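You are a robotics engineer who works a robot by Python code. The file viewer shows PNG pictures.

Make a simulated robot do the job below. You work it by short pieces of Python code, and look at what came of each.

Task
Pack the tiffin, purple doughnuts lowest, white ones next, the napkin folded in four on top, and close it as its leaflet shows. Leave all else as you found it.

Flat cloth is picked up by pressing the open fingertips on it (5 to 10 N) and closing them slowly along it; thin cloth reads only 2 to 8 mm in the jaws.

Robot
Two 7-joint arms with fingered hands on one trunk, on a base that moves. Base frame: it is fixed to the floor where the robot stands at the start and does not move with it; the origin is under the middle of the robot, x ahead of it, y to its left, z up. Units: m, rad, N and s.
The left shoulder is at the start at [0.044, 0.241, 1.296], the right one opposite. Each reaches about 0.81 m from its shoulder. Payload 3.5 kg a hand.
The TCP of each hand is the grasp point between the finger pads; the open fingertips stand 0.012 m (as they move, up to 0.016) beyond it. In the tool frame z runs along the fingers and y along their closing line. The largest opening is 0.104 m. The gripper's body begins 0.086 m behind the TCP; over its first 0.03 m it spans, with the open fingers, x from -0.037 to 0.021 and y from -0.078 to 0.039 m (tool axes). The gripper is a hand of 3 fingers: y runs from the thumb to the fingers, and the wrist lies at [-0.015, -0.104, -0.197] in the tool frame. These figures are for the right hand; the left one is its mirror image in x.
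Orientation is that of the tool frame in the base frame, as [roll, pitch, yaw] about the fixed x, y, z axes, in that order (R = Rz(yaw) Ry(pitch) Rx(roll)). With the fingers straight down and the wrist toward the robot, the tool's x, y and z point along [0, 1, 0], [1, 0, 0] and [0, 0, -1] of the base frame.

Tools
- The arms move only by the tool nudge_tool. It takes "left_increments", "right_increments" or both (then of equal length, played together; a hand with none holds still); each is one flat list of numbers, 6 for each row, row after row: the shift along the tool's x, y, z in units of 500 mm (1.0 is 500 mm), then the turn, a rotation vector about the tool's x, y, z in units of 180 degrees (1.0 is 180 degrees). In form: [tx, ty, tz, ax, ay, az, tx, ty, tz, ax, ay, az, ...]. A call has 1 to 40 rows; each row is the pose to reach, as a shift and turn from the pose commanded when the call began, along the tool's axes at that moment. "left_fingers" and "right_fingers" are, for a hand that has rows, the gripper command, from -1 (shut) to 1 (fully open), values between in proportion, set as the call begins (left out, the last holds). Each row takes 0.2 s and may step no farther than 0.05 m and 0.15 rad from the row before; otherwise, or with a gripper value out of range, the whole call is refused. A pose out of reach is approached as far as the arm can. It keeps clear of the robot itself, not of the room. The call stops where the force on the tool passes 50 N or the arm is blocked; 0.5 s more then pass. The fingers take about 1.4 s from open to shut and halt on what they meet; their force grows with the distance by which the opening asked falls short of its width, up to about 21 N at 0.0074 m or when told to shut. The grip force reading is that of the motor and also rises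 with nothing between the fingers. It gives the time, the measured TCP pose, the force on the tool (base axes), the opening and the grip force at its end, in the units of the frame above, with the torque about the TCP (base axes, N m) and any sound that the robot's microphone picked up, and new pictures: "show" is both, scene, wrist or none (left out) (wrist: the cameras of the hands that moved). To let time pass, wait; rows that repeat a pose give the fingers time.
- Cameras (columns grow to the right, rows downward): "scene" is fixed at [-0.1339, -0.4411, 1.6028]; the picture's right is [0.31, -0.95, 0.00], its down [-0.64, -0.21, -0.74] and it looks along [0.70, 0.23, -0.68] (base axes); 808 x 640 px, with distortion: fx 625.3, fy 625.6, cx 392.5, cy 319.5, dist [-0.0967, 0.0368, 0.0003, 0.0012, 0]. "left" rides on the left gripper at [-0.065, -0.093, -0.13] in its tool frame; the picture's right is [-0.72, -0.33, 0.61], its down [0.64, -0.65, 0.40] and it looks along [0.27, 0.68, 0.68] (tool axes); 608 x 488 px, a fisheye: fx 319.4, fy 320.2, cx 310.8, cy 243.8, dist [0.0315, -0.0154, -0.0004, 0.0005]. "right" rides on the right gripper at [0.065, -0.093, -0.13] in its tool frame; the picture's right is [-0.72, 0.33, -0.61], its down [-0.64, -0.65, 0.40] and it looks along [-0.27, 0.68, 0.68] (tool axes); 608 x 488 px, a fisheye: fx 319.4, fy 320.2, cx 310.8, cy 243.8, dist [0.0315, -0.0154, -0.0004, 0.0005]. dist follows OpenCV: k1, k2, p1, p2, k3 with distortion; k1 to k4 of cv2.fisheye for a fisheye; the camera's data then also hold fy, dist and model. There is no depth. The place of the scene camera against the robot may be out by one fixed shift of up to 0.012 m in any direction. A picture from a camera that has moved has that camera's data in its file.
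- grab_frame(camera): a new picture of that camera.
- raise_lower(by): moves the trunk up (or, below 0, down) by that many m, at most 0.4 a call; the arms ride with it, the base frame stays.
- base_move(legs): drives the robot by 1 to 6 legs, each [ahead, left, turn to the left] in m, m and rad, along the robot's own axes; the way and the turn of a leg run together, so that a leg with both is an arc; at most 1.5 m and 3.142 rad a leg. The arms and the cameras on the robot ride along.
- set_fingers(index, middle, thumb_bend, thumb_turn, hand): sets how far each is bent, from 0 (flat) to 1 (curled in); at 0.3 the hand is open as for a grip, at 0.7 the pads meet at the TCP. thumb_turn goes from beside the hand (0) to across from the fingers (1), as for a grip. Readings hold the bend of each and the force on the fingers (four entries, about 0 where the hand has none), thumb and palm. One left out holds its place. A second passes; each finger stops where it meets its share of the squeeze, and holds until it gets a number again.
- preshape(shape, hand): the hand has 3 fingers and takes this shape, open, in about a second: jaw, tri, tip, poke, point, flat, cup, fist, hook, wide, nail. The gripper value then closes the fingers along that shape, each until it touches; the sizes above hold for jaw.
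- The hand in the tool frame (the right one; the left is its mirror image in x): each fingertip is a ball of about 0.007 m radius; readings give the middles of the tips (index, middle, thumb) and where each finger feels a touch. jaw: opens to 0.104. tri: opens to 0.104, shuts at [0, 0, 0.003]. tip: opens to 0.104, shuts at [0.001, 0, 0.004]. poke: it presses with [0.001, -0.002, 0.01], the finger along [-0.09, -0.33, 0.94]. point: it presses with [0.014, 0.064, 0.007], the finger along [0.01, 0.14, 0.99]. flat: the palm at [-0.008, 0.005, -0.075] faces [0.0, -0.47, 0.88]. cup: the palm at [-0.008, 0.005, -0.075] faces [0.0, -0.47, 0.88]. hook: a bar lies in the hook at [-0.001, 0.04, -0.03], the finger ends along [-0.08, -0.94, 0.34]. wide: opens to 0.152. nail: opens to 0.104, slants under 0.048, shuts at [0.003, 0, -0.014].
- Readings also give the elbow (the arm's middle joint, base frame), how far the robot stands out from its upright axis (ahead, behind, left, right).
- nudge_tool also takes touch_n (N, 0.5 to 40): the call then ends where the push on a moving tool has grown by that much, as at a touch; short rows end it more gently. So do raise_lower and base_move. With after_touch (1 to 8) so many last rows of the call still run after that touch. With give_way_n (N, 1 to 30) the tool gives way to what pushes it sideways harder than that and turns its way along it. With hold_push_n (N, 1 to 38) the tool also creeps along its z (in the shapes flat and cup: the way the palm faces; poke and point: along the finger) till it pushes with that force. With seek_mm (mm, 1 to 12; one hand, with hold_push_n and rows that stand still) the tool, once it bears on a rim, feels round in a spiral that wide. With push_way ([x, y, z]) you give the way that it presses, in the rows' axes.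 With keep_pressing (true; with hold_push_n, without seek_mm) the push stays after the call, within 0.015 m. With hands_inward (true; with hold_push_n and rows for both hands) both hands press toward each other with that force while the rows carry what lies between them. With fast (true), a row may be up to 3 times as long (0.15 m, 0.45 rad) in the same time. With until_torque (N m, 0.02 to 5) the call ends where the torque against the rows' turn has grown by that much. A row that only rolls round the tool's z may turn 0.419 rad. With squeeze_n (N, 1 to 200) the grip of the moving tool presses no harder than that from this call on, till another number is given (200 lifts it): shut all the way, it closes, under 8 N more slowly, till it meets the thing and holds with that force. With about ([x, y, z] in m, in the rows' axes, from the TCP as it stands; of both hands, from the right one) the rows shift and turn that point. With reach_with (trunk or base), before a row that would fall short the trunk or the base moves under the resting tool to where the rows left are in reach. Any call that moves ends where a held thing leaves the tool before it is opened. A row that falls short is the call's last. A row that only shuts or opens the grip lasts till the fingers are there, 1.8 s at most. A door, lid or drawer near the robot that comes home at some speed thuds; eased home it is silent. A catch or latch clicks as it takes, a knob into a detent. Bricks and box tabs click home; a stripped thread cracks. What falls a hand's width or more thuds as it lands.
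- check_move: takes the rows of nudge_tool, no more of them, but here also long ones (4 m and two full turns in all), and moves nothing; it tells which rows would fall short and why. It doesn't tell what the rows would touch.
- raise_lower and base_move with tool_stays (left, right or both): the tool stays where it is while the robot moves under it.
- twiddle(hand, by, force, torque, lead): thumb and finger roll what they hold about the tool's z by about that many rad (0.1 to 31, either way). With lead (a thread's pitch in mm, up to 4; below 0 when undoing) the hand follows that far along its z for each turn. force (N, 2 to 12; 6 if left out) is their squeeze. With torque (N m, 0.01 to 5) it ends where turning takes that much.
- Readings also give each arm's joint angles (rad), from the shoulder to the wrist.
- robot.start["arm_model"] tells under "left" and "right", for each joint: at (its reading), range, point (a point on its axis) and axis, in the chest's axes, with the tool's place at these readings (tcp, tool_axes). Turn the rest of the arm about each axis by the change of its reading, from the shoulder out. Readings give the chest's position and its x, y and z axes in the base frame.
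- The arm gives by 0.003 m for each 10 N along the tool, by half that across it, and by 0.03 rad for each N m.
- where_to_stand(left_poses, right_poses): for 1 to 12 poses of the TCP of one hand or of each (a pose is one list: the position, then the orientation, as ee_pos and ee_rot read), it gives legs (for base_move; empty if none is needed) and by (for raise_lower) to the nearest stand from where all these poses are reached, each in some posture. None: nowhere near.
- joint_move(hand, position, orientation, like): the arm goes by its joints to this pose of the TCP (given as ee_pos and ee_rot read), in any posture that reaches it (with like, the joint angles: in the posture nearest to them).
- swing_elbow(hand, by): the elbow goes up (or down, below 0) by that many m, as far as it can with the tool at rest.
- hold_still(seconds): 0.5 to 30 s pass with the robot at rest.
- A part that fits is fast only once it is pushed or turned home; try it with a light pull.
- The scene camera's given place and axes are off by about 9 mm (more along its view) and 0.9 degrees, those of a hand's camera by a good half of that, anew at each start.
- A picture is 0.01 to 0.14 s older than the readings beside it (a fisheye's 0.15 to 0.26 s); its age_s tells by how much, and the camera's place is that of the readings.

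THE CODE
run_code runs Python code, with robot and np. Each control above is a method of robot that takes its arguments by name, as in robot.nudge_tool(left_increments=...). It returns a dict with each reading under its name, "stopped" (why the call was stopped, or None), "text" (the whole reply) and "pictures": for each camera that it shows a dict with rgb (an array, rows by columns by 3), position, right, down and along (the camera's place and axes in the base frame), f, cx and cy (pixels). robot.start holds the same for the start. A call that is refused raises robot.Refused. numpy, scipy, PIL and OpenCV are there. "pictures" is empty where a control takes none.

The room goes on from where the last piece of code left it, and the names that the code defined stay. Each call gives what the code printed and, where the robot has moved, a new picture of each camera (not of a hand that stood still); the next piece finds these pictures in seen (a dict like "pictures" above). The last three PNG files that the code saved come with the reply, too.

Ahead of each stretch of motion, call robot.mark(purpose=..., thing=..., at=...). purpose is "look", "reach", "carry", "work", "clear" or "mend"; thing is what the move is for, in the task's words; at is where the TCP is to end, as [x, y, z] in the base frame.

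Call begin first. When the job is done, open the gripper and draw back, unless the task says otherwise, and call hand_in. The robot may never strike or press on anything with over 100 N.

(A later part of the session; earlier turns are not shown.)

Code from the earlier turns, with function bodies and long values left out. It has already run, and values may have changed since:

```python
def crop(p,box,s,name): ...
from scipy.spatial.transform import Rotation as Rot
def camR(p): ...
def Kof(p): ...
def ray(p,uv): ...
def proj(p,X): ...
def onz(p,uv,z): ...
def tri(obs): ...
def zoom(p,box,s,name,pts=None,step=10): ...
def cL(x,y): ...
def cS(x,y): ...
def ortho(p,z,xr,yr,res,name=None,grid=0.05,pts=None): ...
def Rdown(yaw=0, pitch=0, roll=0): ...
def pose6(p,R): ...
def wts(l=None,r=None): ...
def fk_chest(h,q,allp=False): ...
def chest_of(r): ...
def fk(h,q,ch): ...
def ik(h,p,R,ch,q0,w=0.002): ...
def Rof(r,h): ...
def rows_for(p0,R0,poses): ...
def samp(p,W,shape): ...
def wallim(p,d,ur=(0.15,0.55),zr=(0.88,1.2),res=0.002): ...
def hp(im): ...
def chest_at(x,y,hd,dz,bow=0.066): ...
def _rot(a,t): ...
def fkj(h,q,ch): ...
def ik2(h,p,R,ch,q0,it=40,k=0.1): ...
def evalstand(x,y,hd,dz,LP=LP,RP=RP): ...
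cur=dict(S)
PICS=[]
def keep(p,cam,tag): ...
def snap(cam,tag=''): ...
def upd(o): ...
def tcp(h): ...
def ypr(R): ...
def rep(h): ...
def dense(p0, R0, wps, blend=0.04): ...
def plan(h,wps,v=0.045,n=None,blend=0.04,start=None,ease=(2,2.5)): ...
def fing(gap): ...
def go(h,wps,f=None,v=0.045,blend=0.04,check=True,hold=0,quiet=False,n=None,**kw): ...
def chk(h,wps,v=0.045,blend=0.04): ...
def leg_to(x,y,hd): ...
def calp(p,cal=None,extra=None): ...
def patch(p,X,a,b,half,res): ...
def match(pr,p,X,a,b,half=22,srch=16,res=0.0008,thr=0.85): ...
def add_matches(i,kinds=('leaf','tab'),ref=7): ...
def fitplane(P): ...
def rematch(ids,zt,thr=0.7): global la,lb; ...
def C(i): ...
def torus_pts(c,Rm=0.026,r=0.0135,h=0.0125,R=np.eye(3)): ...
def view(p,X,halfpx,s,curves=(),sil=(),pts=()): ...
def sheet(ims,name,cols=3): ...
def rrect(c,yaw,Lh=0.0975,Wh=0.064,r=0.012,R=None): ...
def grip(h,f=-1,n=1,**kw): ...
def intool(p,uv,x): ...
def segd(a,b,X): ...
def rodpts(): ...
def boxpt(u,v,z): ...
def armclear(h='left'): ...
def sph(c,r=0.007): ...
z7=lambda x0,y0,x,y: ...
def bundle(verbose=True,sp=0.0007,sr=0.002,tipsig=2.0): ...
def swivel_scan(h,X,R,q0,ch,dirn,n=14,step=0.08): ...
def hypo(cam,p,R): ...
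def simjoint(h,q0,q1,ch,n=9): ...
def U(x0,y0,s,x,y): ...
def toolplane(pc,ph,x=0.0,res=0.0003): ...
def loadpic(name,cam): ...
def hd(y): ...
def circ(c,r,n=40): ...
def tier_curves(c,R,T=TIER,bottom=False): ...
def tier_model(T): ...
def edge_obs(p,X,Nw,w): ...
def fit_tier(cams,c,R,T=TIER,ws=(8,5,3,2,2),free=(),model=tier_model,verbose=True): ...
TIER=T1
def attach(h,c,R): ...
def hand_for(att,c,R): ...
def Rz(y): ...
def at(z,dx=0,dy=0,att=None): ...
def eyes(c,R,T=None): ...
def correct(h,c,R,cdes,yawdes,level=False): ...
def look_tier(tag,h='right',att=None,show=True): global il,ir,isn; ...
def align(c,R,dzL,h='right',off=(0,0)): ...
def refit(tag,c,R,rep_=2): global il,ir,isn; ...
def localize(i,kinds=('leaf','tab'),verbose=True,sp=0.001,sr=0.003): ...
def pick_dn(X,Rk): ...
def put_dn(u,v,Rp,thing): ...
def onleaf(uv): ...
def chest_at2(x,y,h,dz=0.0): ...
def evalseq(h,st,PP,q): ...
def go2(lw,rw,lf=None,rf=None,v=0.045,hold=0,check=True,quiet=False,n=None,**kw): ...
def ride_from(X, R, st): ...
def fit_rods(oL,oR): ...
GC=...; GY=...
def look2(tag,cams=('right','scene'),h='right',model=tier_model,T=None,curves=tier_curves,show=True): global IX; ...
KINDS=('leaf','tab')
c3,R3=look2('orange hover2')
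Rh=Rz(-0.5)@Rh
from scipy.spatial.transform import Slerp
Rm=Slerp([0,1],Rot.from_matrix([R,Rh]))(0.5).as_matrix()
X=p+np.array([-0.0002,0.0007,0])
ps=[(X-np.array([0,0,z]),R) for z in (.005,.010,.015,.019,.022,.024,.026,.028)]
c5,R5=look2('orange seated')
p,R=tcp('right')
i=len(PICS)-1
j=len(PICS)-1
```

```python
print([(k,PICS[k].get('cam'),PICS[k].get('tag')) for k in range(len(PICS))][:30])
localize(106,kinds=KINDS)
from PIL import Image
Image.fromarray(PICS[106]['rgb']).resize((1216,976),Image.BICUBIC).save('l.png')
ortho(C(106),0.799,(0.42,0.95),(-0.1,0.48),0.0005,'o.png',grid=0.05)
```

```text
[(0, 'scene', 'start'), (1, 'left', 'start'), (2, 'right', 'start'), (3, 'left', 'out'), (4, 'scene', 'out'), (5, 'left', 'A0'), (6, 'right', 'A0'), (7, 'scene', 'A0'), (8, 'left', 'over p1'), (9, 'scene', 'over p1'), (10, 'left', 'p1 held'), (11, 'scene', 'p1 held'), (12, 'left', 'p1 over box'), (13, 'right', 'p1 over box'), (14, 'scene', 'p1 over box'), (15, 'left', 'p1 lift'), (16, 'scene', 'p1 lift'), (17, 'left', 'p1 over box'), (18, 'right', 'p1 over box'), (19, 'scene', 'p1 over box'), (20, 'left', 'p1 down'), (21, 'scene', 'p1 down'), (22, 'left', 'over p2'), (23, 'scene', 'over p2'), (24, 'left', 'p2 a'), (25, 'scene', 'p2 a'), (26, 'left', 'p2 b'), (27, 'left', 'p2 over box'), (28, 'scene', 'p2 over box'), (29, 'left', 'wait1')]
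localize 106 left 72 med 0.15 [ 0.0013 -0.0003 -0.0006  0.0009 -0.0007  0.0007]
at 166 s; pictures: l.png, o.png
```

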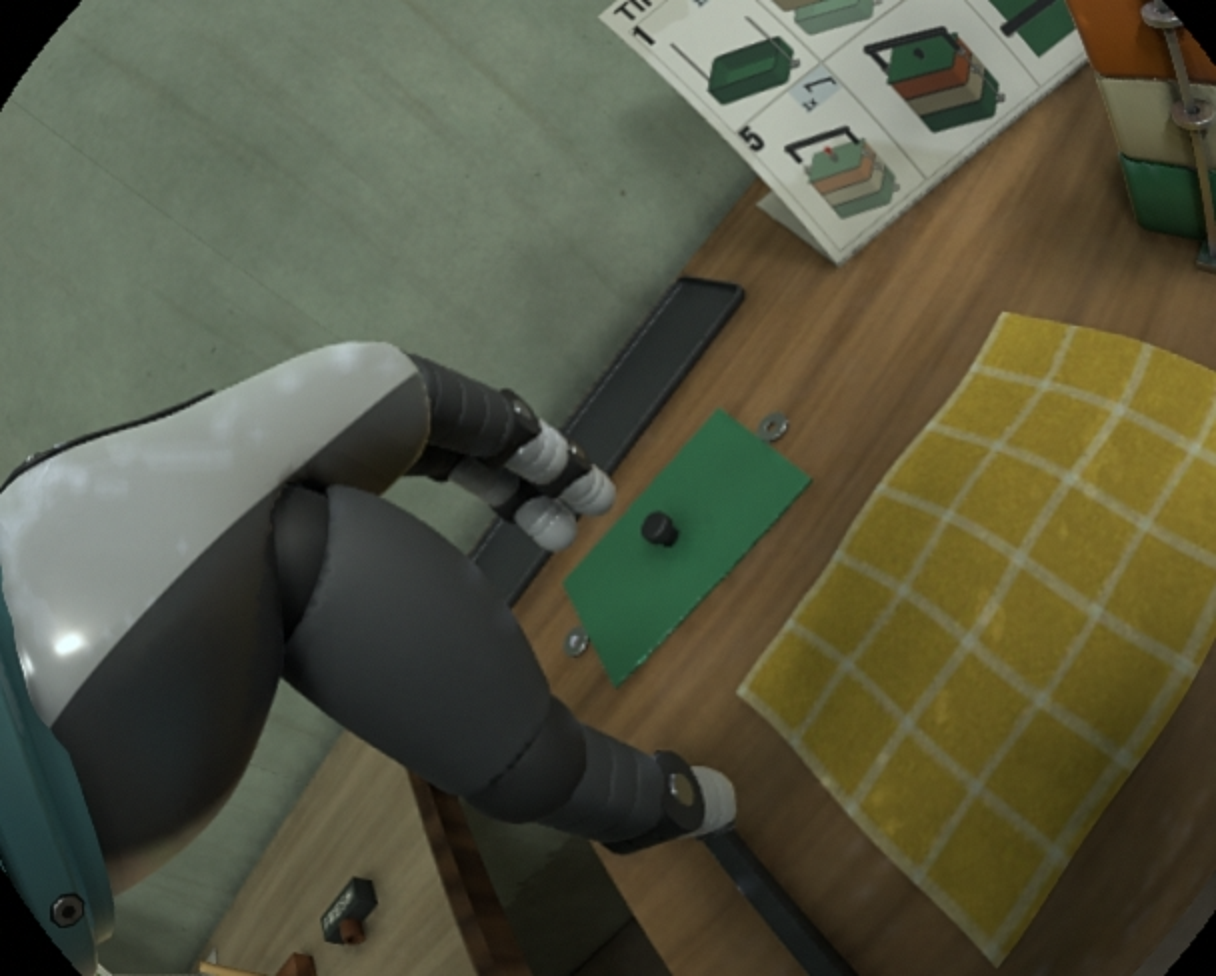

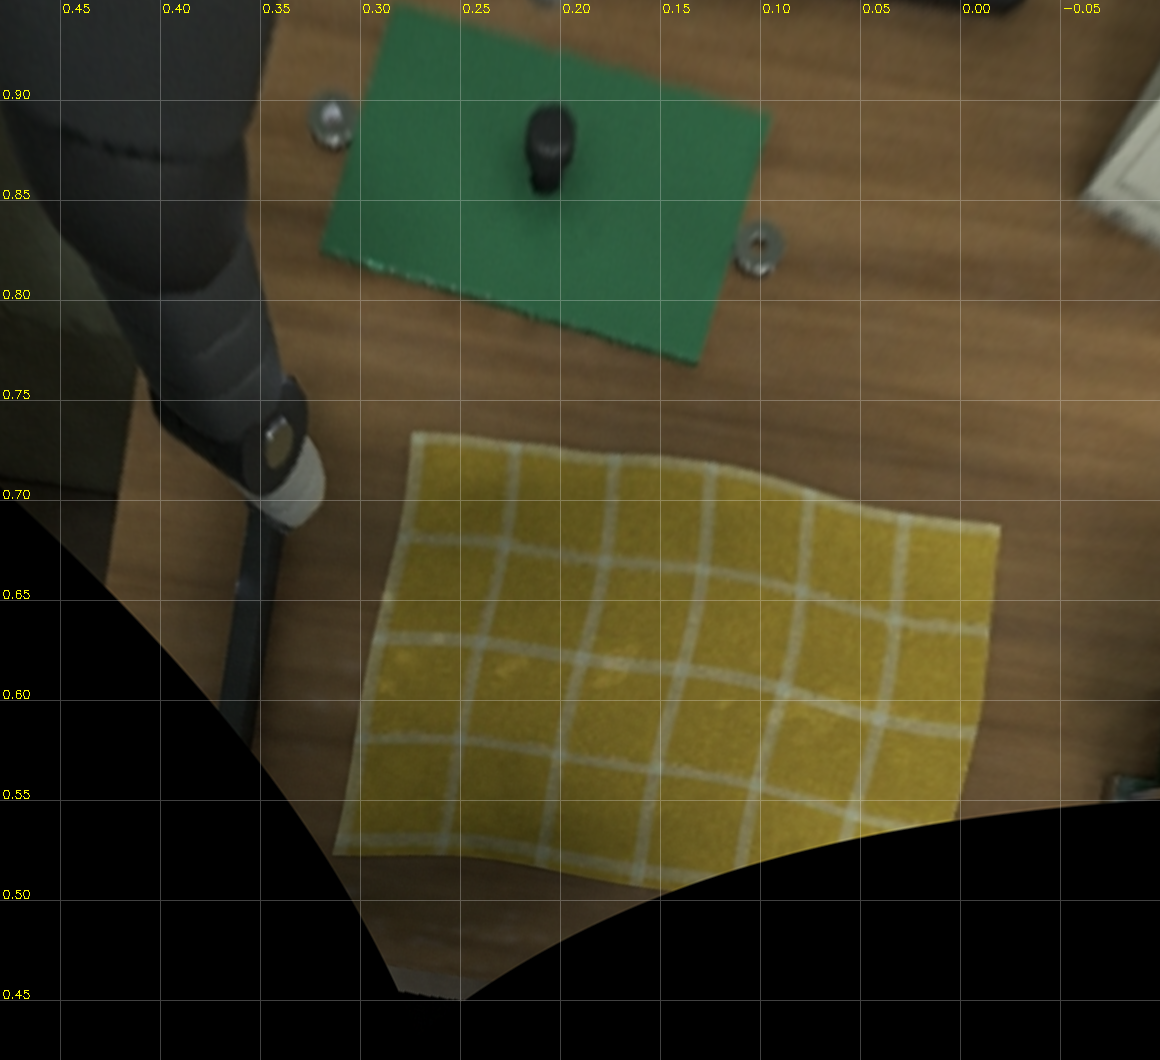

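```python
NL=np.array([0.626,0.256]); NR=np.array([0.588,0.034]); NY=-9.7; nn,uu=hd(NY); print(nn,uu)
def P3(xy,z): return np.r_[xy[:2],z]
st=(0.1328,0.1004,-15)
for h,N in(('left',NL),('right',NR)):
    seq=[('above',P3(N,0.85),Rdown(NY,1,0)),('on',P3(N,0.81),Rdown(NY,1,0)),('lift',P3(N+0.05*nn[:2],0.92),Rdown(NY,5,0)),('mid',P3(N-0.02*nn[:2],0.86),Rdown(NY,15,0)),('end',P3(N-0.08*nn[:2],0.82),Rdown(NY,20,0))]
    if h=='right': seq=[('pass',np.array([0.60,-0.08,1.05]),Rdown(NY,-5,0)),('pass2',np.array([0.595,0.03,1.0]),Rdown(NY,0,0))]+seq
    evalseq(h,st,seq,np.array(cur[h+'_joint angles']))
    chk(h,[(p,R) for _,p,R in seq])
```

```text
[ 0.9857 -0.1685  0.    ] [0.1685 0.9857 0.    ]
   l above err 0.000 margin 0.32 elbow [0.45 0.54 1.14] wrist [0.52 0.29 1.05] fore-rod 0.372 [ 1.18  1.17 -1.64  2.19  0.38 -1.11  1.48]
   l on err 0.000 margin 0.42 elbow [0.44 0.53 1.11] wrist [0.52 0.29 1.01] fore-rod 0.369 [ 0.95  1.11 -1.49  2.1   0.28 -1.07  1.46]
   l lift err 0.000 margin 0.34 elbow [0.45 0.54 1.14] wrist [0.56 0.28 1.11] fore-rod 0.378 [ 1.13  1.15 -1.32  2.17  0.54 -1.19  1.27]
   l mid err 0.000 margin 0.17 elbow [0.4  0.56 1.11] wrist [0.46 0.3  1.02] fore-rod 0.390 [ 0.72  1.22 -1.34  2.34 -0.1  -1.18  1.59]
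   l end err 0.000 margin 0.16 elbow [0.36 0.57 1.08] wrist [0.39 0.31 0.97] fore-rod 0.424 [ 0.36  1.19 -1.31  2.35 -0.54 -1.23  1.75]
12 every row is in reach
   r pass err 0.000 margin 0.41 elbow [ 0.38 -0.32  1.21] wrist [ 0.51 -0.08  1.26] fore-rod 0.244 [ 1.65  0.44 -1.38  1.88  1.04 -1.6   1.29]
   r pass2 err 0.000 margin 0.47 elbow [ 0.42 -0.24  1.21] wrist [0.49 0.03 1.2 ] fore-rod 0.220 [ 1.7   0.13 -1.63  1.82  0.92 -1.54  1.63]
   r above err 0.000 margin 0.52 elbow [ 0.4  -0.23  1.1 ] wrist [0.48 0.04 1.05] fore-rod 0.118 [ 1.3   0.11 -1.72  1.69  0.49 -1.44  1.63]
   r on err 0.000 margin 0.51 elbow [ 0.38 -0.22  1.05] wrist [0.48 0.04 1.01] fore-rod 0.110 [ 1.12  0.11 -1.64  1.6   0.33 -1.41  1.53]
   r lift err 0.000 margin 0.50 elbow [ 0.4  -0.23  1.11] wrist [0.52 0.03 1.11] fore-rod 0.131 [ 1.32  0.11 -1.52  1.65  0.48 -1.5   1.44]
   r mid err 0.000 margin 0.38 elbow [ 0.36 -0.23  1.03] wrist [0.42 0.05 1.02] fore-rod 0.159 [ 1.02  0.15 -1.61  1.85 -0.01 -1.63  1.55]
   r end err 0.000 margin 0.40 elbow [ 0.27 -0.21  0.95] wrist [0.34 0.06 0.97] fore-rod 0.237 [ 0.62  0.17 -1.52  1.9  -0.48 -1.61  1.4 ]
17 every row is in reach
at 166 s; pictures: scene
```

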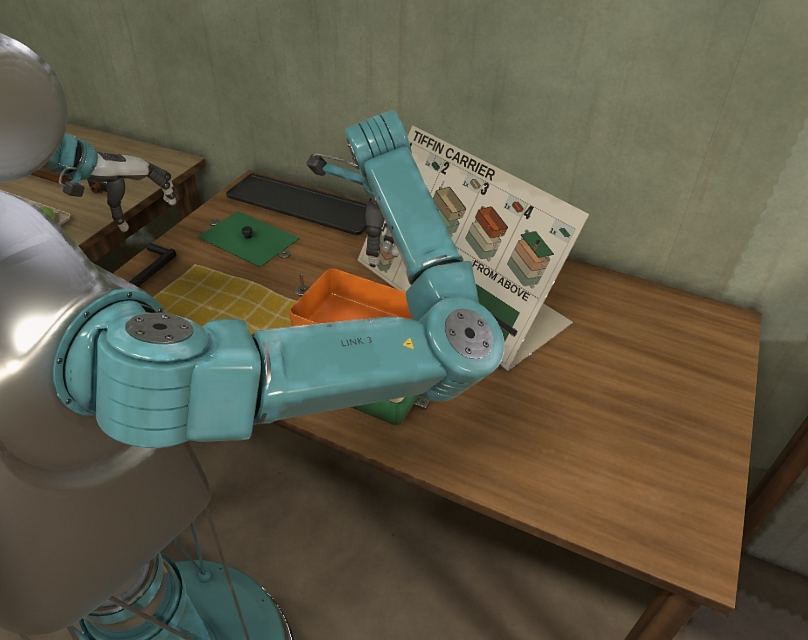

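```python
def stackpts():
    n,u=hd(GY); pts=[]
    for z in (0.85,0.9,0.94,0.974):
        for a in np.linspace(-1,1,21):
            for s in(-1,1):
                pts.append(np.r_[GC[:2],z]+a*0.0975*u+s*0.064*n); pts.append(np.r_[GC[:2],z]+s*0.0975*u+a*0.064*n)
    return np.vstack([pts,rodpts()])
SP=stackpts()
ch=chest_of(cur)
q,e,m,P=ik2('right',P3(NR,0.81),Rdown(NY,1,0),ch,np.array([1.12,0.11,-1.64,1.6,0.33,-1.41,1.53]))
S,E,W=P[1],P[3],P[5]; ax=(W-S)/np.linalg.norm(W-S); print(S,E,W)
for a in range(-60,61,10):
    E2=S+Rot.from_rotvec(ax*np.radians(a)).apply(E-S); print(a,E2.round(3),'fore %.3f upper %.3f'%(segd(E2,W,SP),segd(S,E2,SP)))
```

```text
[ 0.134  -0.1496  1.2137] [ 0.3671 -0.2178  1.0326] [0.4791 0.0372 1.0054]
-60 [ 0.436 -0.161  1.198] fore 0.106 upper 0.227
-50 [ 0.432 -0.182  1.173] fore 0.098 upper 0.202
-40 [ 0.425 -0.199  1.146] fore 0.090 upper 0.176
-30 [ 0.415 -0.211  1.117] fore 0.082 upper 0.151
-20 [ 0.401 -0.218  1.088] fore 0.074 upper 0.129
-10 [ 0.385 -0.221  1.06 ] fore 0.069 upper 0.114
0 [ 0.367 -0.218  1.033] fore 0.067 upper 0.110
10 [ 0.348 -0.21   1.007] fore 0.068 upper 0.119
20 [ 0.327 -0.197  0.985] fore 0.073 upper 0.137
30 [ 0.306 -0.18   0.966] fore 0.080 upper 0.160
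40 [ 0.286 -0.158  0.952] fore 0.088 upper 0.183
50 [ 0.267 -0.134  0.942] fore 0.096 upper 0.206
60 [ 0.249 -0.107  0.937] fore 0.104 upper 0.228
at 166 s; pictures: none, as the robot has not moved
```

```python
NL=np.array([0.625,0.250]); NR=np.array([0.589,0.042])
robot.mark(purpose='reach',thing='napkin',at=[0.625,0.25,0.835])
RN=Rdown(NY,1.2,0)
go2([(P3(NL,0.835),RN)],[(np.array([0.602,-0.09,1.055]),Rdown(NY,-7,0)),(np.array([0.593,0.04,1.03]),Rdown(NY,-2,0),0.06),(P3(NR,0.835),RN)],lf=fing(0.046),rf=0.046/0.152*2-1,v=0.04)
for c in('left','right','scene'): snap(c,'above napkin')
print(len(PICS)); P=armclear('right'); print('fore',segd(P[3],P[5],SP)); print(cur['left_fingertips'],cur['right_fingertips'])
for i in(-3,-2): localize(len(PICS)+i,kinds=KINDS)
a=ortho(C(len(PICS)-3),0.799,(0.45,0.76),(-0.06,0.35),0.0005,None,grid=0.05,pts=[NL,NR]); b=ortho(C(len(PICS)-2),0.799,(0.45,0.76),(-0.06,0.35),0.0005,None,grid=0.05,pts=[NL,NR])
Image.fromarray(np.hstack([a,b])).save('o.png')
```

```text
left t=169.4 stop: None | p [0.6256 0.2506 0.8345] ypr [-10.02   1.35   0.23] F [0.2, -0.4, 0.0] M [0.03, -0.02, 0.0] gap 0.0457 grip 0.0 ff [0.1, 0.0, 0.1, 0.1, 0.0, 0.1] elbow [0.4634, 0.5292, 1.1532] q [ 1.35  1.12 -1.89  2.17  0.32 -1.07  1.61]
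    ["left joints allow a turn about the tool's z of: [0.873, -1.745]", "right joints allow a turn about the tool's z of: [1.222, -1.222]"]
right t=169.4 stop: None | p [0.5916 0.0445 0.8338] ypr [-9.84  1.18 -0.06] F [0.5, 0.4, 0.0] M [0.02, -0.02, -0.01] gap 0.0456 grip 0.1 ff [0.0, 0.1, 0.1, 0.0, 0.0, 0.0] elbow [0.394, -0.2155, 1.0711] q [ 1.21  0.08 -1.67  1.63  0.41 -1.46  1.59]
    ["left joints allow a turn about the tool's z of: [0.873, -1.745]", "right joints allow a turn about the tool's z of: [1.222, -1.222]"]
110
fore 0.08556668433063273
[[-0.0061, 0.0298, 0.0046], [0.0114, 0.0303, 0.004], [0.0004, -0.0304, 0.0029]] [[0.006, 0.0303, 0.0042], [-0.011, 0.0314, 0.0041], [0.0003, -0.031, 0.0031]]
localize 107 left 24 med 0.38 [ 0.     -0.0009 -0.0005  0.0001  0.0004  0.0016]
localize 108 right 45 med 0.31 [ 0.0015 -0.      0.0014  0.0045  0.0013 -0.005 ]
at 169 s; pictures: scene, right, left, o.png
```

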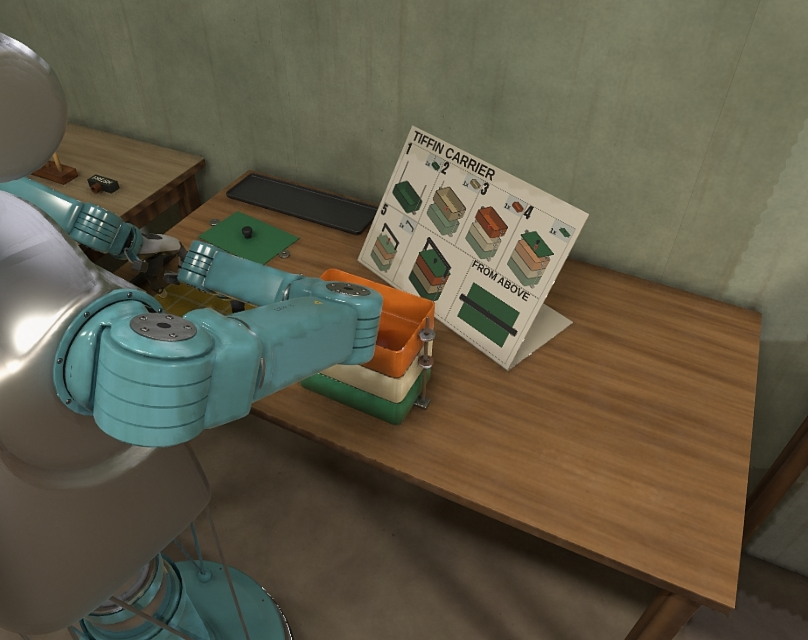

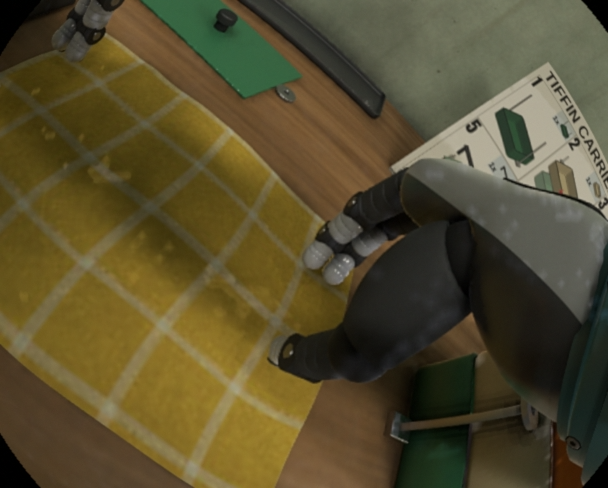

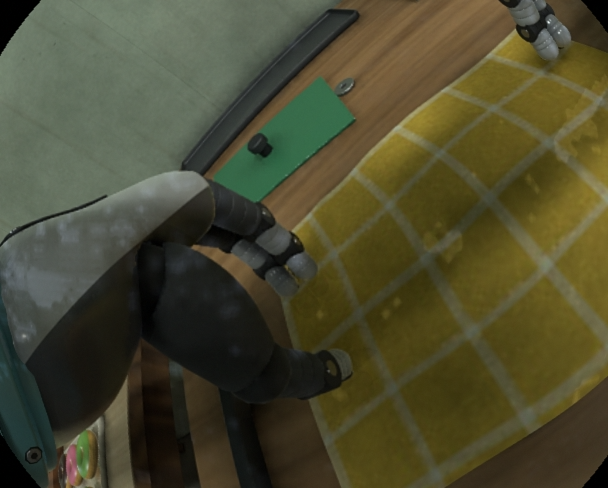

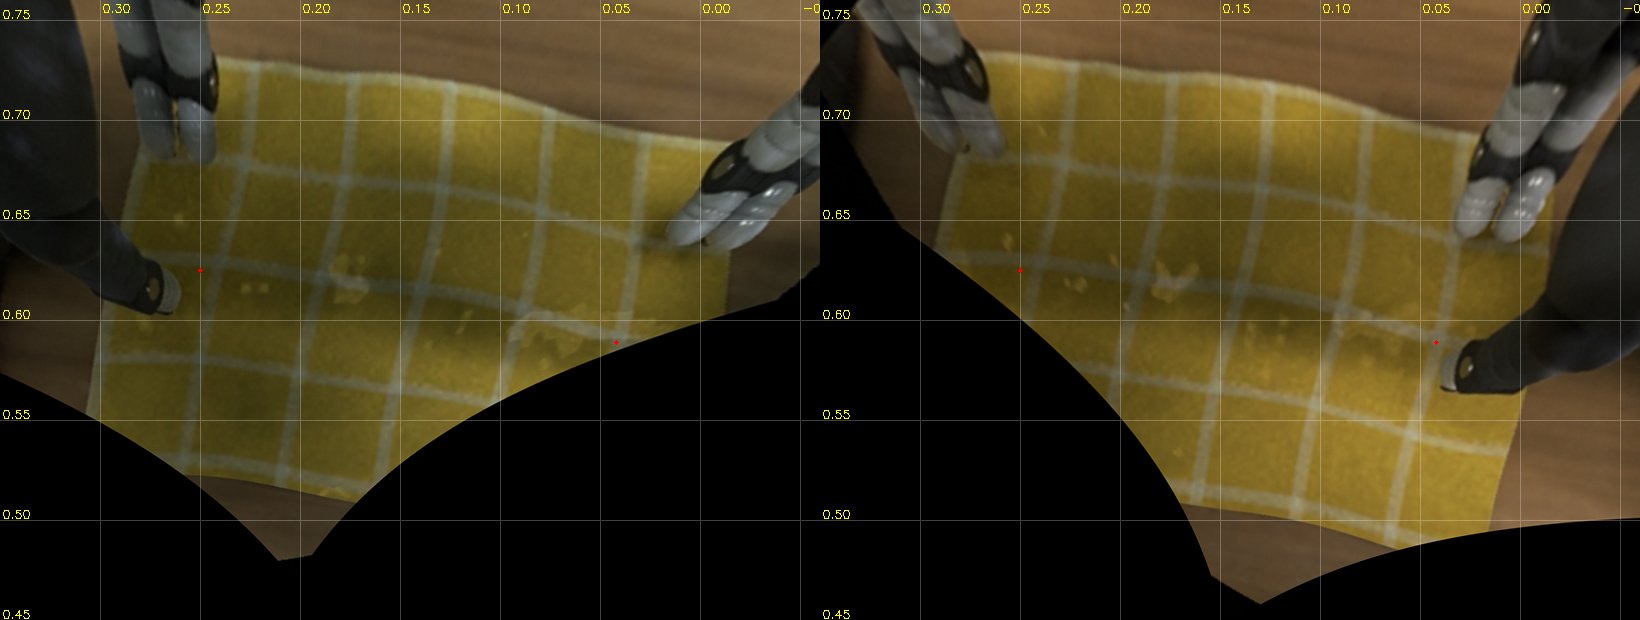

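```python
NL=np.array([0.626,0.250]); NR=np.array([0.588,0.042])
robot.mark(purpose='reach',thing='napkin',at=[0.626,0.25,0.811])
go2([(P3(NL,0.815),RN)],[(P3(NR,0.815),RN)],n=3,quiet=True); print(tcp('left')[0],tcp('right')[0])
o=upd(robot.nudge_tool(left_increments=[0.0]*24,right_increments=[0.0]*24,hold_push_n=7)); rep('left'); rep('right'); print(o['text'][:1500])
```

```text
[0.627  0.2484 0.8153] [0.5871 0.0407 0.8175]
left t=171.8 stop: None | p [0.6258 0.249  0.8115] ypr [-9.5   0.84 -0.11] F [0.8, 1.7, 8.3] M [0.03, 0.24, 0.0] gap 0.0462 grip 0.1 ff [0.0, 0.0, 0.1, 0.0, 5.1, 0.1] elbow [0.4677, 0.519, 1.1408] q [ 1.3   1.08 -1.89  2.1   0.28 -1.04  1.64]
    ["left joints allow a turn about the tool's z of: [0.873, -1.92]", "right joints allow a turn about the tool's z of: [1.222, -1.047]"]
right t=171.8 stop: None | p [0.5873 0.0415 0.8118] ypr [-9.62  0.89  0.34] F [0.4, -1.5, 8.3] M [0.04, 0.3, 0.06] gap 0.0464 grip 0.1 ff [0.0, 0.0, 0.0, 0.0, 4.2, 0.1] elbow [0.3897, -0.2155, 1.0634] q [ 1.18  0.09 -1.71  1.6   0.38 -1.4   1.61]
    ["left joints allow a turn about the tool's z of: [0.873, -1.92]", "right joints allow a turn about the tool's z of: [1.222, -1.047]"]
time: 171.8
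left_ee_pos: [0.6258, 0.249, 0.8115]
left_ee_rot: [3.127, 0.002, 1.405]
left_contact_force: [0.8, 1.7, 8.3]
left_mean force: [0.25, 0.67, 5.26]
left_moment: [0.03, 0.24, 0.0]
left_finger_gap: 0.0462
left_grip_force: 0.1
left_shape: jaw
left_bend: [0.52, 0.52, 0.51, 1.0]
left_finger forces: [0.0, 0.0, 0.1, 0.0, 5.1, 0.1]
left_fingertips: [[-0.0061, 0.0298, 0.0046], [0.0114, 0.0303, 0.004], [0.0005, -0.031, 0.0033]]
left_touch: [-, -, [-0.0033, -0.0335, 0.0121]]
left_joint angles: [1.297, 1.075, -1.888, 2.101, 0.283, -1.044, 1.641]
left_elbow: [0.4677, 0.519, 1.1408]
right_ee_pos: [0.5873, 0.0415, 0.8118]
right_ee_rot: [3.126, -0.006, 1.403]
right_contact_force: [0.4, -1.5, 8.3]
right_mean force: [-0.22, -0.72, 4.74]
right_moment: [0.04, 0.3, 0.06]
right_finger_gap: 0.0464
right_grip_force: 0.1
right_shape: wide
right_bend: [0.52, 0.52, 0.52, 1.0]
right_finger forces: [0.0, 0.0, 0.0, 0.0, 4.2, 0.1]
right_fingertips: [[0.006, 0.0303, 0.0042], [-0.011, 0.0314, 0.0041], [-0.0007, -0.0314, 0.003]]
right_touch: [-, -, [0.0019, -0.036, 0.0117]]
right_joint angles: [1.18, 0.087, -1.707, 1.597, 0.384, -1.403, 1.606]
right_elbow: [0.3897, -0.2155, 1.0634]
left joints allow a turn about the tool's z of: [0.873, -1.92]
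right joints allow a turn about the tool's z of: [1.222, -1.047]
trunk travel left (down, up): [-0.31, 0.444]
robot x, y, heading: [0.1329, 0.1008, -0.261]
stands out: [0.518, 0.24, 0.562, 0.304]
chest position: [0.1758, 0.0876, 1.2153]
chest axes: [[0.9599, -0.
at 172 s; pictures: scene, right, left
```

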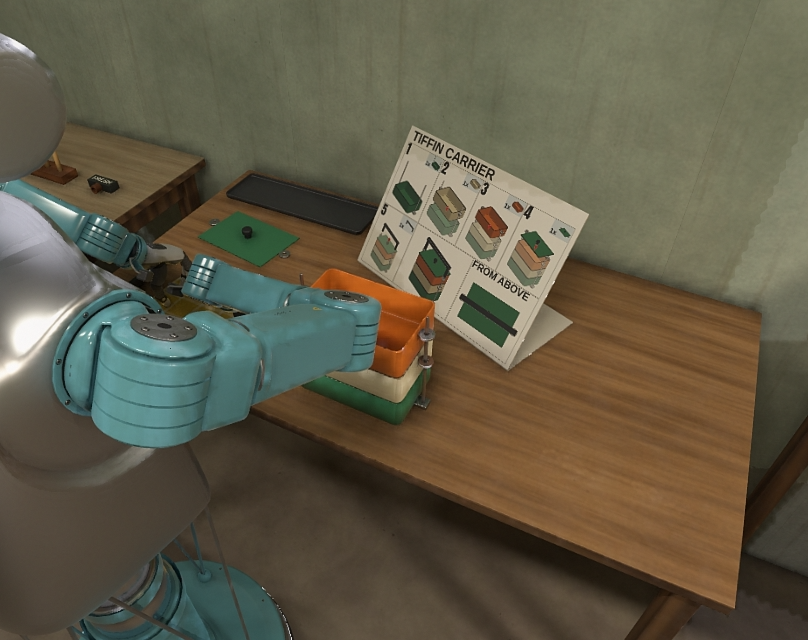

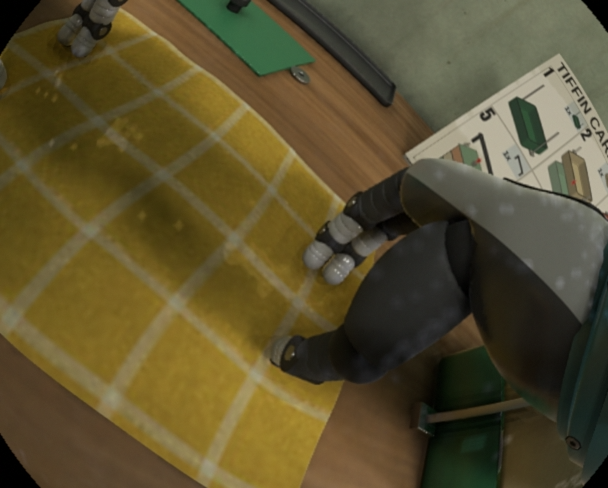

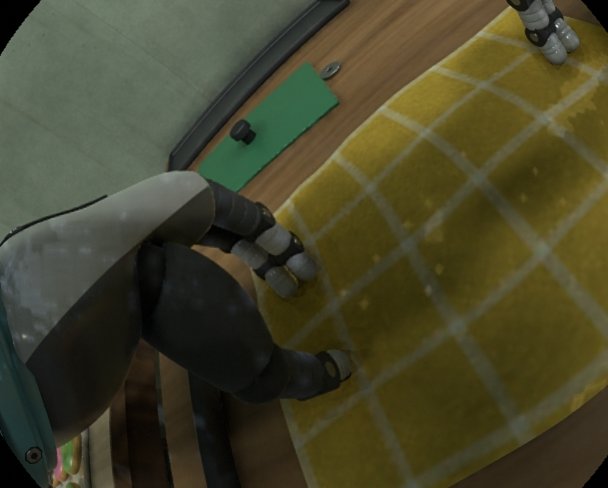

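```python
robot.mark(purpose='work',thing='napkin',at=[0.626,0.25,0.811])
a={}
for h in('left','right'):
    p,R=tcp(h); R2=Rdown(NY,-1.5,0); th=np.array([0,-0.033,0.012]); p2=p+R@th-R2@th
    a[h+'_increments']=rows_for(p,R,[(p2,R2)]*3)
o=upd(robot.nudge_tool(**a,hold_push_n=7)); rep('left'); rep('right'); print(cur['left_touch'],cur['right_touch'])
```

```text
left t=172.9 stop: None | p [0.6284 0.2487 0.8133] ypr [-9.5  -0.44  0.  ] F [-0.9, 0.9, 6.4] M [-0.06, -0.18, 0.03] gap 0.0445 grip 0.0 ff [1.0, 0.1, 0.0, 0.0, 0.0, 0.0] elbow [0.4697, 0.5199, 1.1413] q [ 1.31  1.07 -1.89  2.09  0.33 -1.04  1.61]
    ["left joints allow a turn about the tool's z of: [0.873, -1.92]", "right joints allow a turn about the tool's z of: [1.222, -1.047]"]
right t=172.9 stop: None | p [0.5876 0.0415 0.8129] ypr [-9.5  -0.44  0.17] F [-1.9, 0.3, 6.7] M [-0.03, -0.17, -0.01] gap 0.0442 grip 0.1 ff [1.2, 0.0, 0.0, 0.0, 0.1, 0.0] elbow [0.3881, -0.2117, 1.0658] q [ 1.18  0.09 -1.69  1.58  0.42 -1.4   1.58]
    ["left joints allow a turn about the tool's z of: [0.873, -1.92]", "right joints allow a turn about the tool's z of: [1.222, -1.047]"]
[[-0.01, 0.0314, 0.0118], None, None] [[0.0103, 0.031, 0.0114], None, None]
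at 173 s; pictures: scene
```

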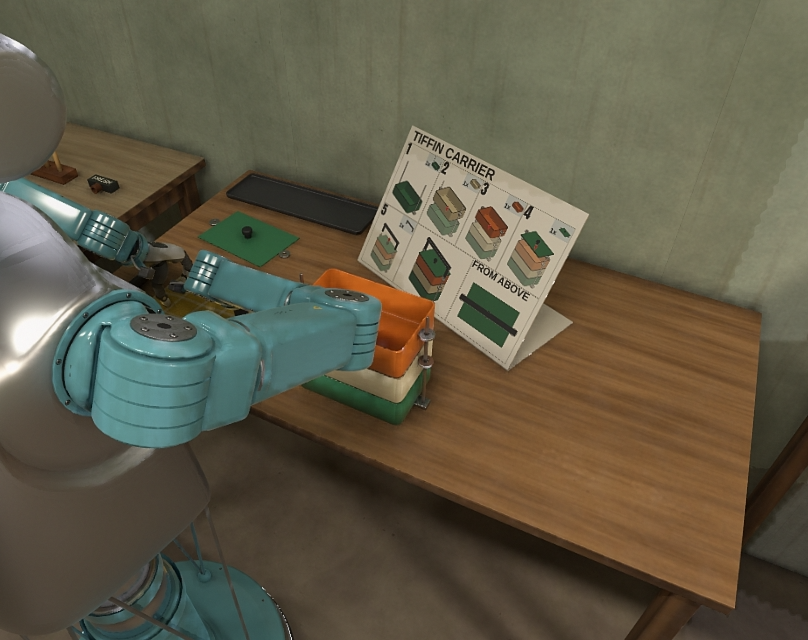

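```python
a={}
for h in('left','right'):
    a[h+'_increments']=[0,0,0,1.15/180*np.sign(Rot.from_matrix(Rdown(0,0,0).T@Rdown(0,1,0)).as_rotvec()[0]),0,0]*3
print(a)
o=upd(robot.nudge_tool(**a,hold_push_n=9)); rep('left'); rep('right'); print(cur['left_touch'],cur['right_touch'],cur['left_fingertips'],cur['right_fingertips'])
```

```text
{'left_increments': [0, 0, 0, np.float64(-0.006388888888888888), 0, 0, 0, 0, 0, np.float64(-0.006388888888888888), 0, 0, 0, 0, 0, np.float64(-0.006388888888888888), 0, 0], 'right_increments': [0, 0, 0, np.float64(-0.006388888888888888), 0, 0, 0, 0, 0, np.float64(-0.006388888888888888), 0, 0, 0, 0, 0, np.float64(-0.006388888888888888), 0, 0]}
left t=174.1 stop: None | p [0.6278 0.2475 0.8103] ypr [-9.5   0.32  0.  ] F [0.5, -0.3, 5.8] M [-0.09, -0.15, -0.04] gap 0.0472 grip 0.0 ff [0.2, 0.0, 0.0, 0.0, 0.0, 0.0] elbow [0.4664, 0.5186, 1.1436] q [ 1.3   1.07 -1.88  2.1   0.3  -1.04  1.63]
    ["left joints allow a turn about the tool's z of: [0.873, -1.92]", "right joints allow a turn about the tool's z of: [1.222, -1.047]"]
right t=174.1 stop: None | p [0.5873 0.0419 0.8125] ypr [-9.44  0.21 -0.11] F [0.9, -0.1, 9.3] M [-0.02, 0.02, -0.02] gap 0.0457 grip 0.1 ff [0.9, 0.0, 0.1, 0.0, 1.1, 0.0] elbow [0.3893, -0.2126, 1.0618] q [ 1.18  0.08 -1.7   1.58  0.4  -1.4   1.59]
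    ["left joints allow a turn about the tool's z of: [0.873, -1.92]", "right joints allow a turn about the tool's z of: [1.222, -1.047]"]
[[-0.0106, 0.031, 0.0124], None, None] [[0.0106, 0.033, 0.0126], None, [0.0035, -0.0338, 0.0121]] [[-0.006, 0.0304, 0.0047], [0.0114, 0.0303, 0.004], [0.0006, -0.0308, 0.0021]] [[0.006, 0.0307, 0.0043], [-0.0111, 0.0305, 0.0039], [0.0, -0.0307, 0.0034]]
at 174 s; pictures: scene
```

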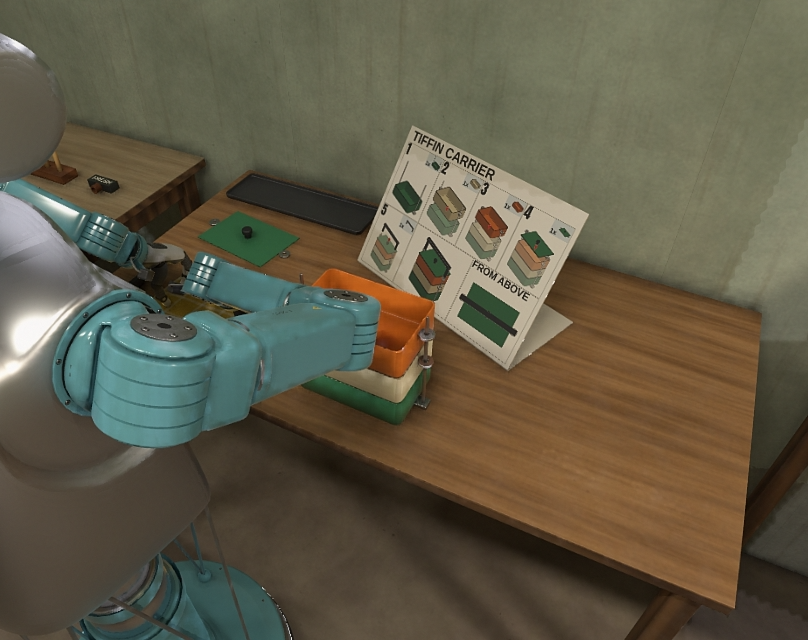

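```python
o=upd(robot.nudge_tool(left_increments=[0,0,0,-0.45/180,0,0]*6,right_increments=[0.0]*36,left_fingers=-1,right_fingers=-1,hold_push_n=8,squeeze_n=7,show='wrist')); rep('left'); rep('right'); print(cur['left_touch'],cur['right_touch'],cur['left_fingertips'],cur['right_fingertips'])
```

```text
left t=175.8 stop: None | p [0.6246 0.2482 0.8119] ypr [-9.56  0.03 -0.17] F [-3.5, 0.9, 11.1] M [0.05, 0.34, -0.03] gap 0.011 grip 0.1 ff [0.0, 0.0, 0.1, 0.0, 7.9, 0.0] elbow [0.4656, 0.5236, 1.1415] q [ 1.3   1.08 -1.88  2.1   0.31 -1.04  1.62]
    ["left joints allow a turn about the tool's z of: [0.873, -1.92]", "right joints allow a turn about the tool's z of: [1.222, -1.047]"]
right t=175.8 stop: None | p [0.5865 0.0428 0.812 ] ypr [-9.33 -0.26  0.06] F [-1.7, 1.0, 7.3] M [0.06, 0.12, -0.02] gap 0.0021 grip 0.0 ff [0.0, 0.1, 0.0, 0.1, 3.8, 0.1] elbow [0.3893, -0.2126, 1.0618] q [ 1.18  0.08 -1.7   1.58  0.41 -1.4   1.58]
    ["left joints allow a turn about the tool's z of: [0.873, -1.92]", "right joints allow a turn about the tool's z of: [1.222, -1.047]"]
[None, None, [-0.0029, -0.0264, 0.0131]] [None, None, [0.0032, -0.019, 0.013]] [[-0.0062, 0.009, 0.0044], [0.0105, 0.0087, 0.0039], [0.0008, -0.0234, 0.0047]] [[0.0064, 0.0069, 0.0032], [-0.0103, 0.0069, 0.0039], [-0.0012, -0.0155, 0.0039]]
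at 176 s; pictures: scene, right, left
```

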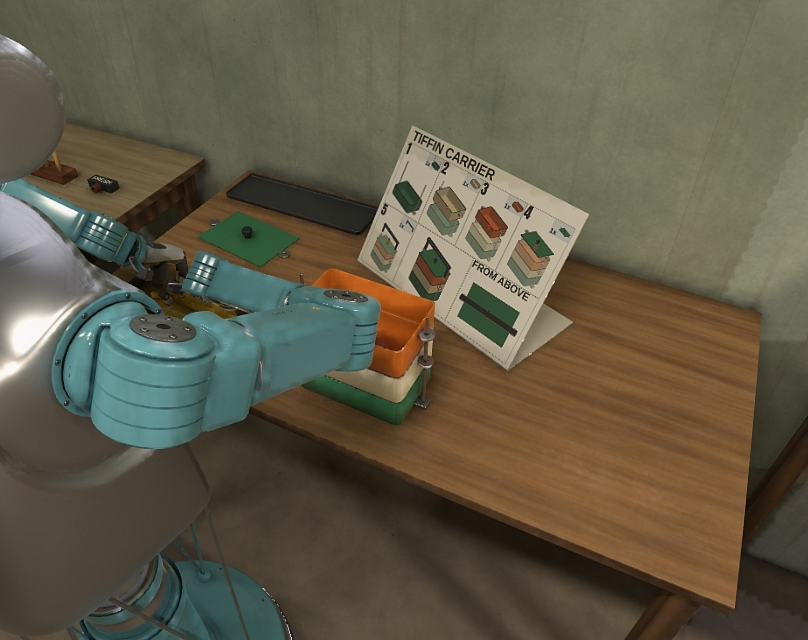

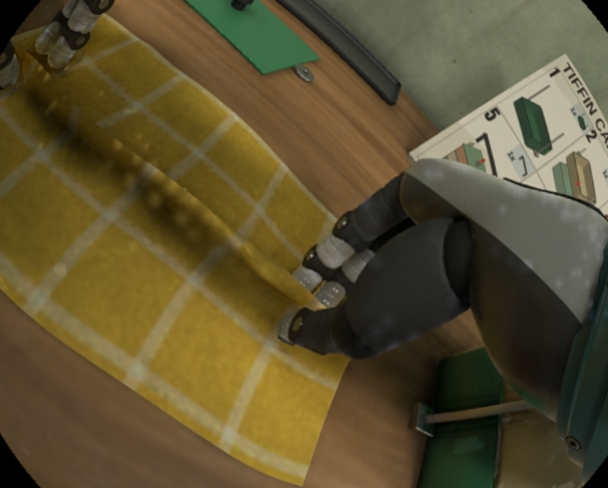

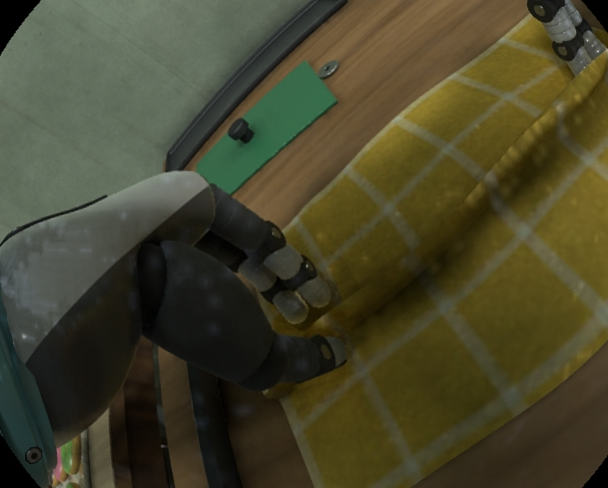

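```python
o=upd(robot.nudge_tool(left_increments=[0.0]*24,right_increments=[0.0]*24,left_fingers=-1,right_fingers=-1,hold_push_n=5,squeeze_n=16,show='wrist')); rep('left'); rep('right'); print(cur['left_touch'],cur['right_touch'],cur['left_fingertips'],cur['right_fingertips'])
snap('left','pinch1'); snap('right','pinch1')
sheet([view(PICS[-2],(320,320),(110,90),4),view(PICS[-1],(300,300),(110,90),4)],'a.png',2)
```

```text
left t=178.3 stop: None | p [0.6265 0.2477 0.8138] ypr [-9.67  0.21 -0.17] F [-2.1, -1.2, 5.8] M [0.0, 0.11, 0.04] gap 0.0 grip 16.4 ff [0.0, 0.1, 0.1, 0.0, 4.5, 0.0] elbow [0.4656, 0.5236, 1.1415] q [ 1.3   1.08 -1.88  2.1   0.3  -1.04  1.63]
    ["left joints allow a turn about the tool's z of: [0.873, -1.92]", "right joints allow a turn about the tool's z of: [1.222, -1.047]"]
right t=178.3 stop: None | p [0.5868 0.0421 0.8119] ypr [-9.33 -0.15 -0.06] F [-0.2, 1.0, 4.8] M [0.04, -0.01, 0.02] gap 0.0001 grip 16.1 ff [0.0, 0.1, 0.0, 0.0, 0.6, 0.1] elbow [0.3916, -0.2153, 1.0613] q [ 1.18  0.08 -1.7   1.59  0.41 -1.4   1.58]
    ["left joints allow a turn about the tool's z of: [0.873, -1.92]", "right joints allow a turn about the tool's z of: [1.222, -1.047]"]
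[None, None, [-0.0025, -0.0159, 0.0128]] [None, None, [0.0031, -0.015, 0.0129]] [[-0.0051, 0.0, 0.003], [0.01, -0.002, 0.0031], [0.001, -0.0126, 0.0043]] [[0.0027, 0.0018, 0.0045], [-0.0093, 0.0001, 0.004], [-0.0001, -0.0116, 0.0042]]
at 179 s; pictures: scene, left, a.png
```

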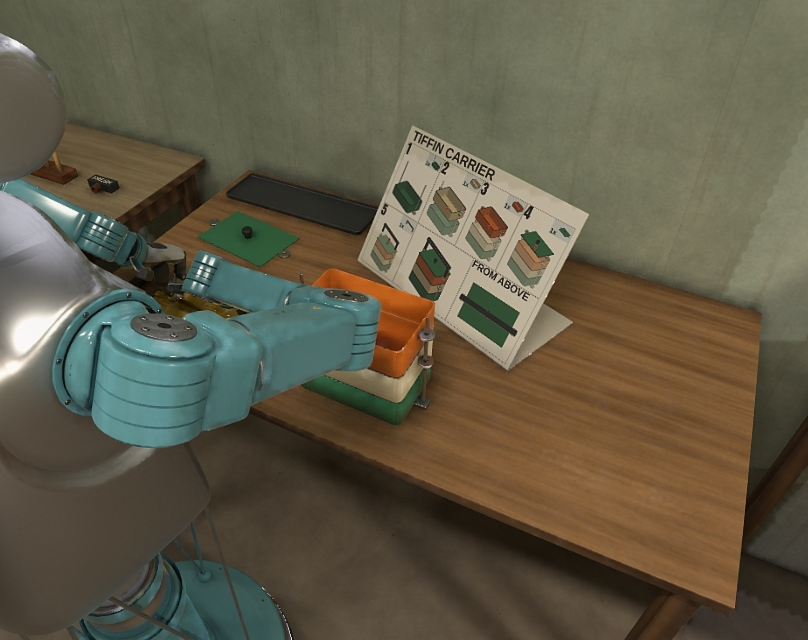

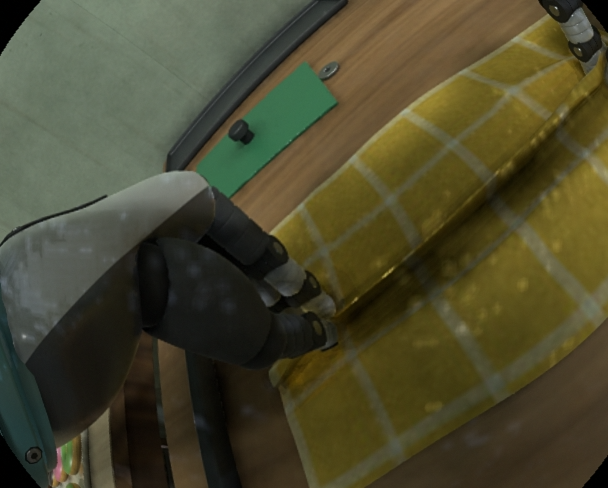

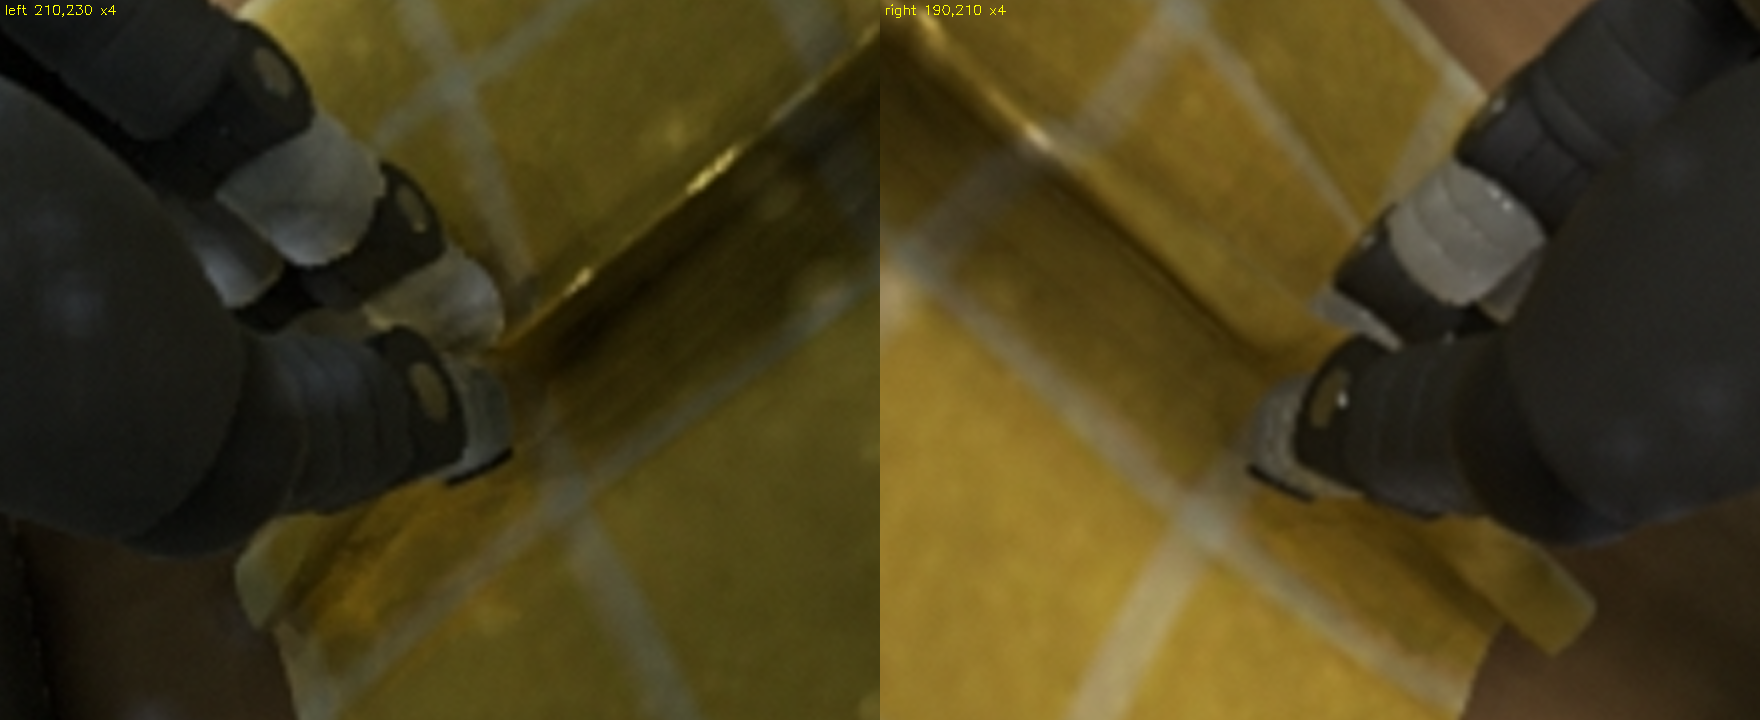

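```python
pl,Rl=tcp('left'); pr,Rr=tcp('right'); KINDS=('leaf',)
robot.mark(purpose='work',thing='napkin, first fold',at=list(pl+0.05*nn+[0,0,0.105]))
R1=Rdown(NY,2,0)
go2([(pl+[0,0,0.035],R1),(pl+0.05*nn+[0,0,0.105],R1)],[(pr+[0,0,0.035],R1),(pr+0.05*nn+[0,0,0.105],R1)],v=0.016,show='wrist')
print(cur['left_fingertips'],cur['right_fingertips'])
for c in('left','right','scene'): snap(c,'napkin hanging')
```

```text
left t=181.7 stop: None | p [0.677  0.2408 0.916 ] ypr [-9.67  1.98  0.  ] F [-0.6, -2.7, 0.1] M [-0.02, 0.01, 0.03] gap 0.0 grip 15.7 ff [0.0, 0.0, 0.0, 0.0, 0.1, 0.0] elbow [0.476, 0.5277, 1.1811] q [ 1.51  1.12 -1.74  2.13  0.63 -1.12  1.38]
    ["left joints allow a turn about the tool's z of: [0.698, -1.92]", "right joints allow a turn about the tool's z of: [1.222, -2.269]"]
right t=181.7 stop: None | p [0.6349 0.0332 0.9159] ypr [-9.96  2.5  -0.06] F [0.3, 2.0, -0.4] M [0.01, 0.0, -0.02] gap 0.0001 grip 15.9 ff [0.1, 0.1, 0.1, 0.0, 0.1, 0.0] elbow [0.4117, -0.2185, 1.1145] q [ 1.35  0.08 -1.54  1.61  0.55 -1.49  1.46]
    ["left joints allow a turn about the tool's z of: [0.698, -1.92]", "right joints allow a turn about the tool's z of: [1.222, -2.269]"]
[[-0.0051, 0.0, 0.003], [0.01, -0.002, 0.0031], [0.001, -0.0126, 0.0043]] [[0.0027, 0.0018, 0.0045], [-0.0093, 0.0001, 0.004], [-0.0001, -0.0116, 0.0042]]
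at 182 s; pictures: scene, right, left
```

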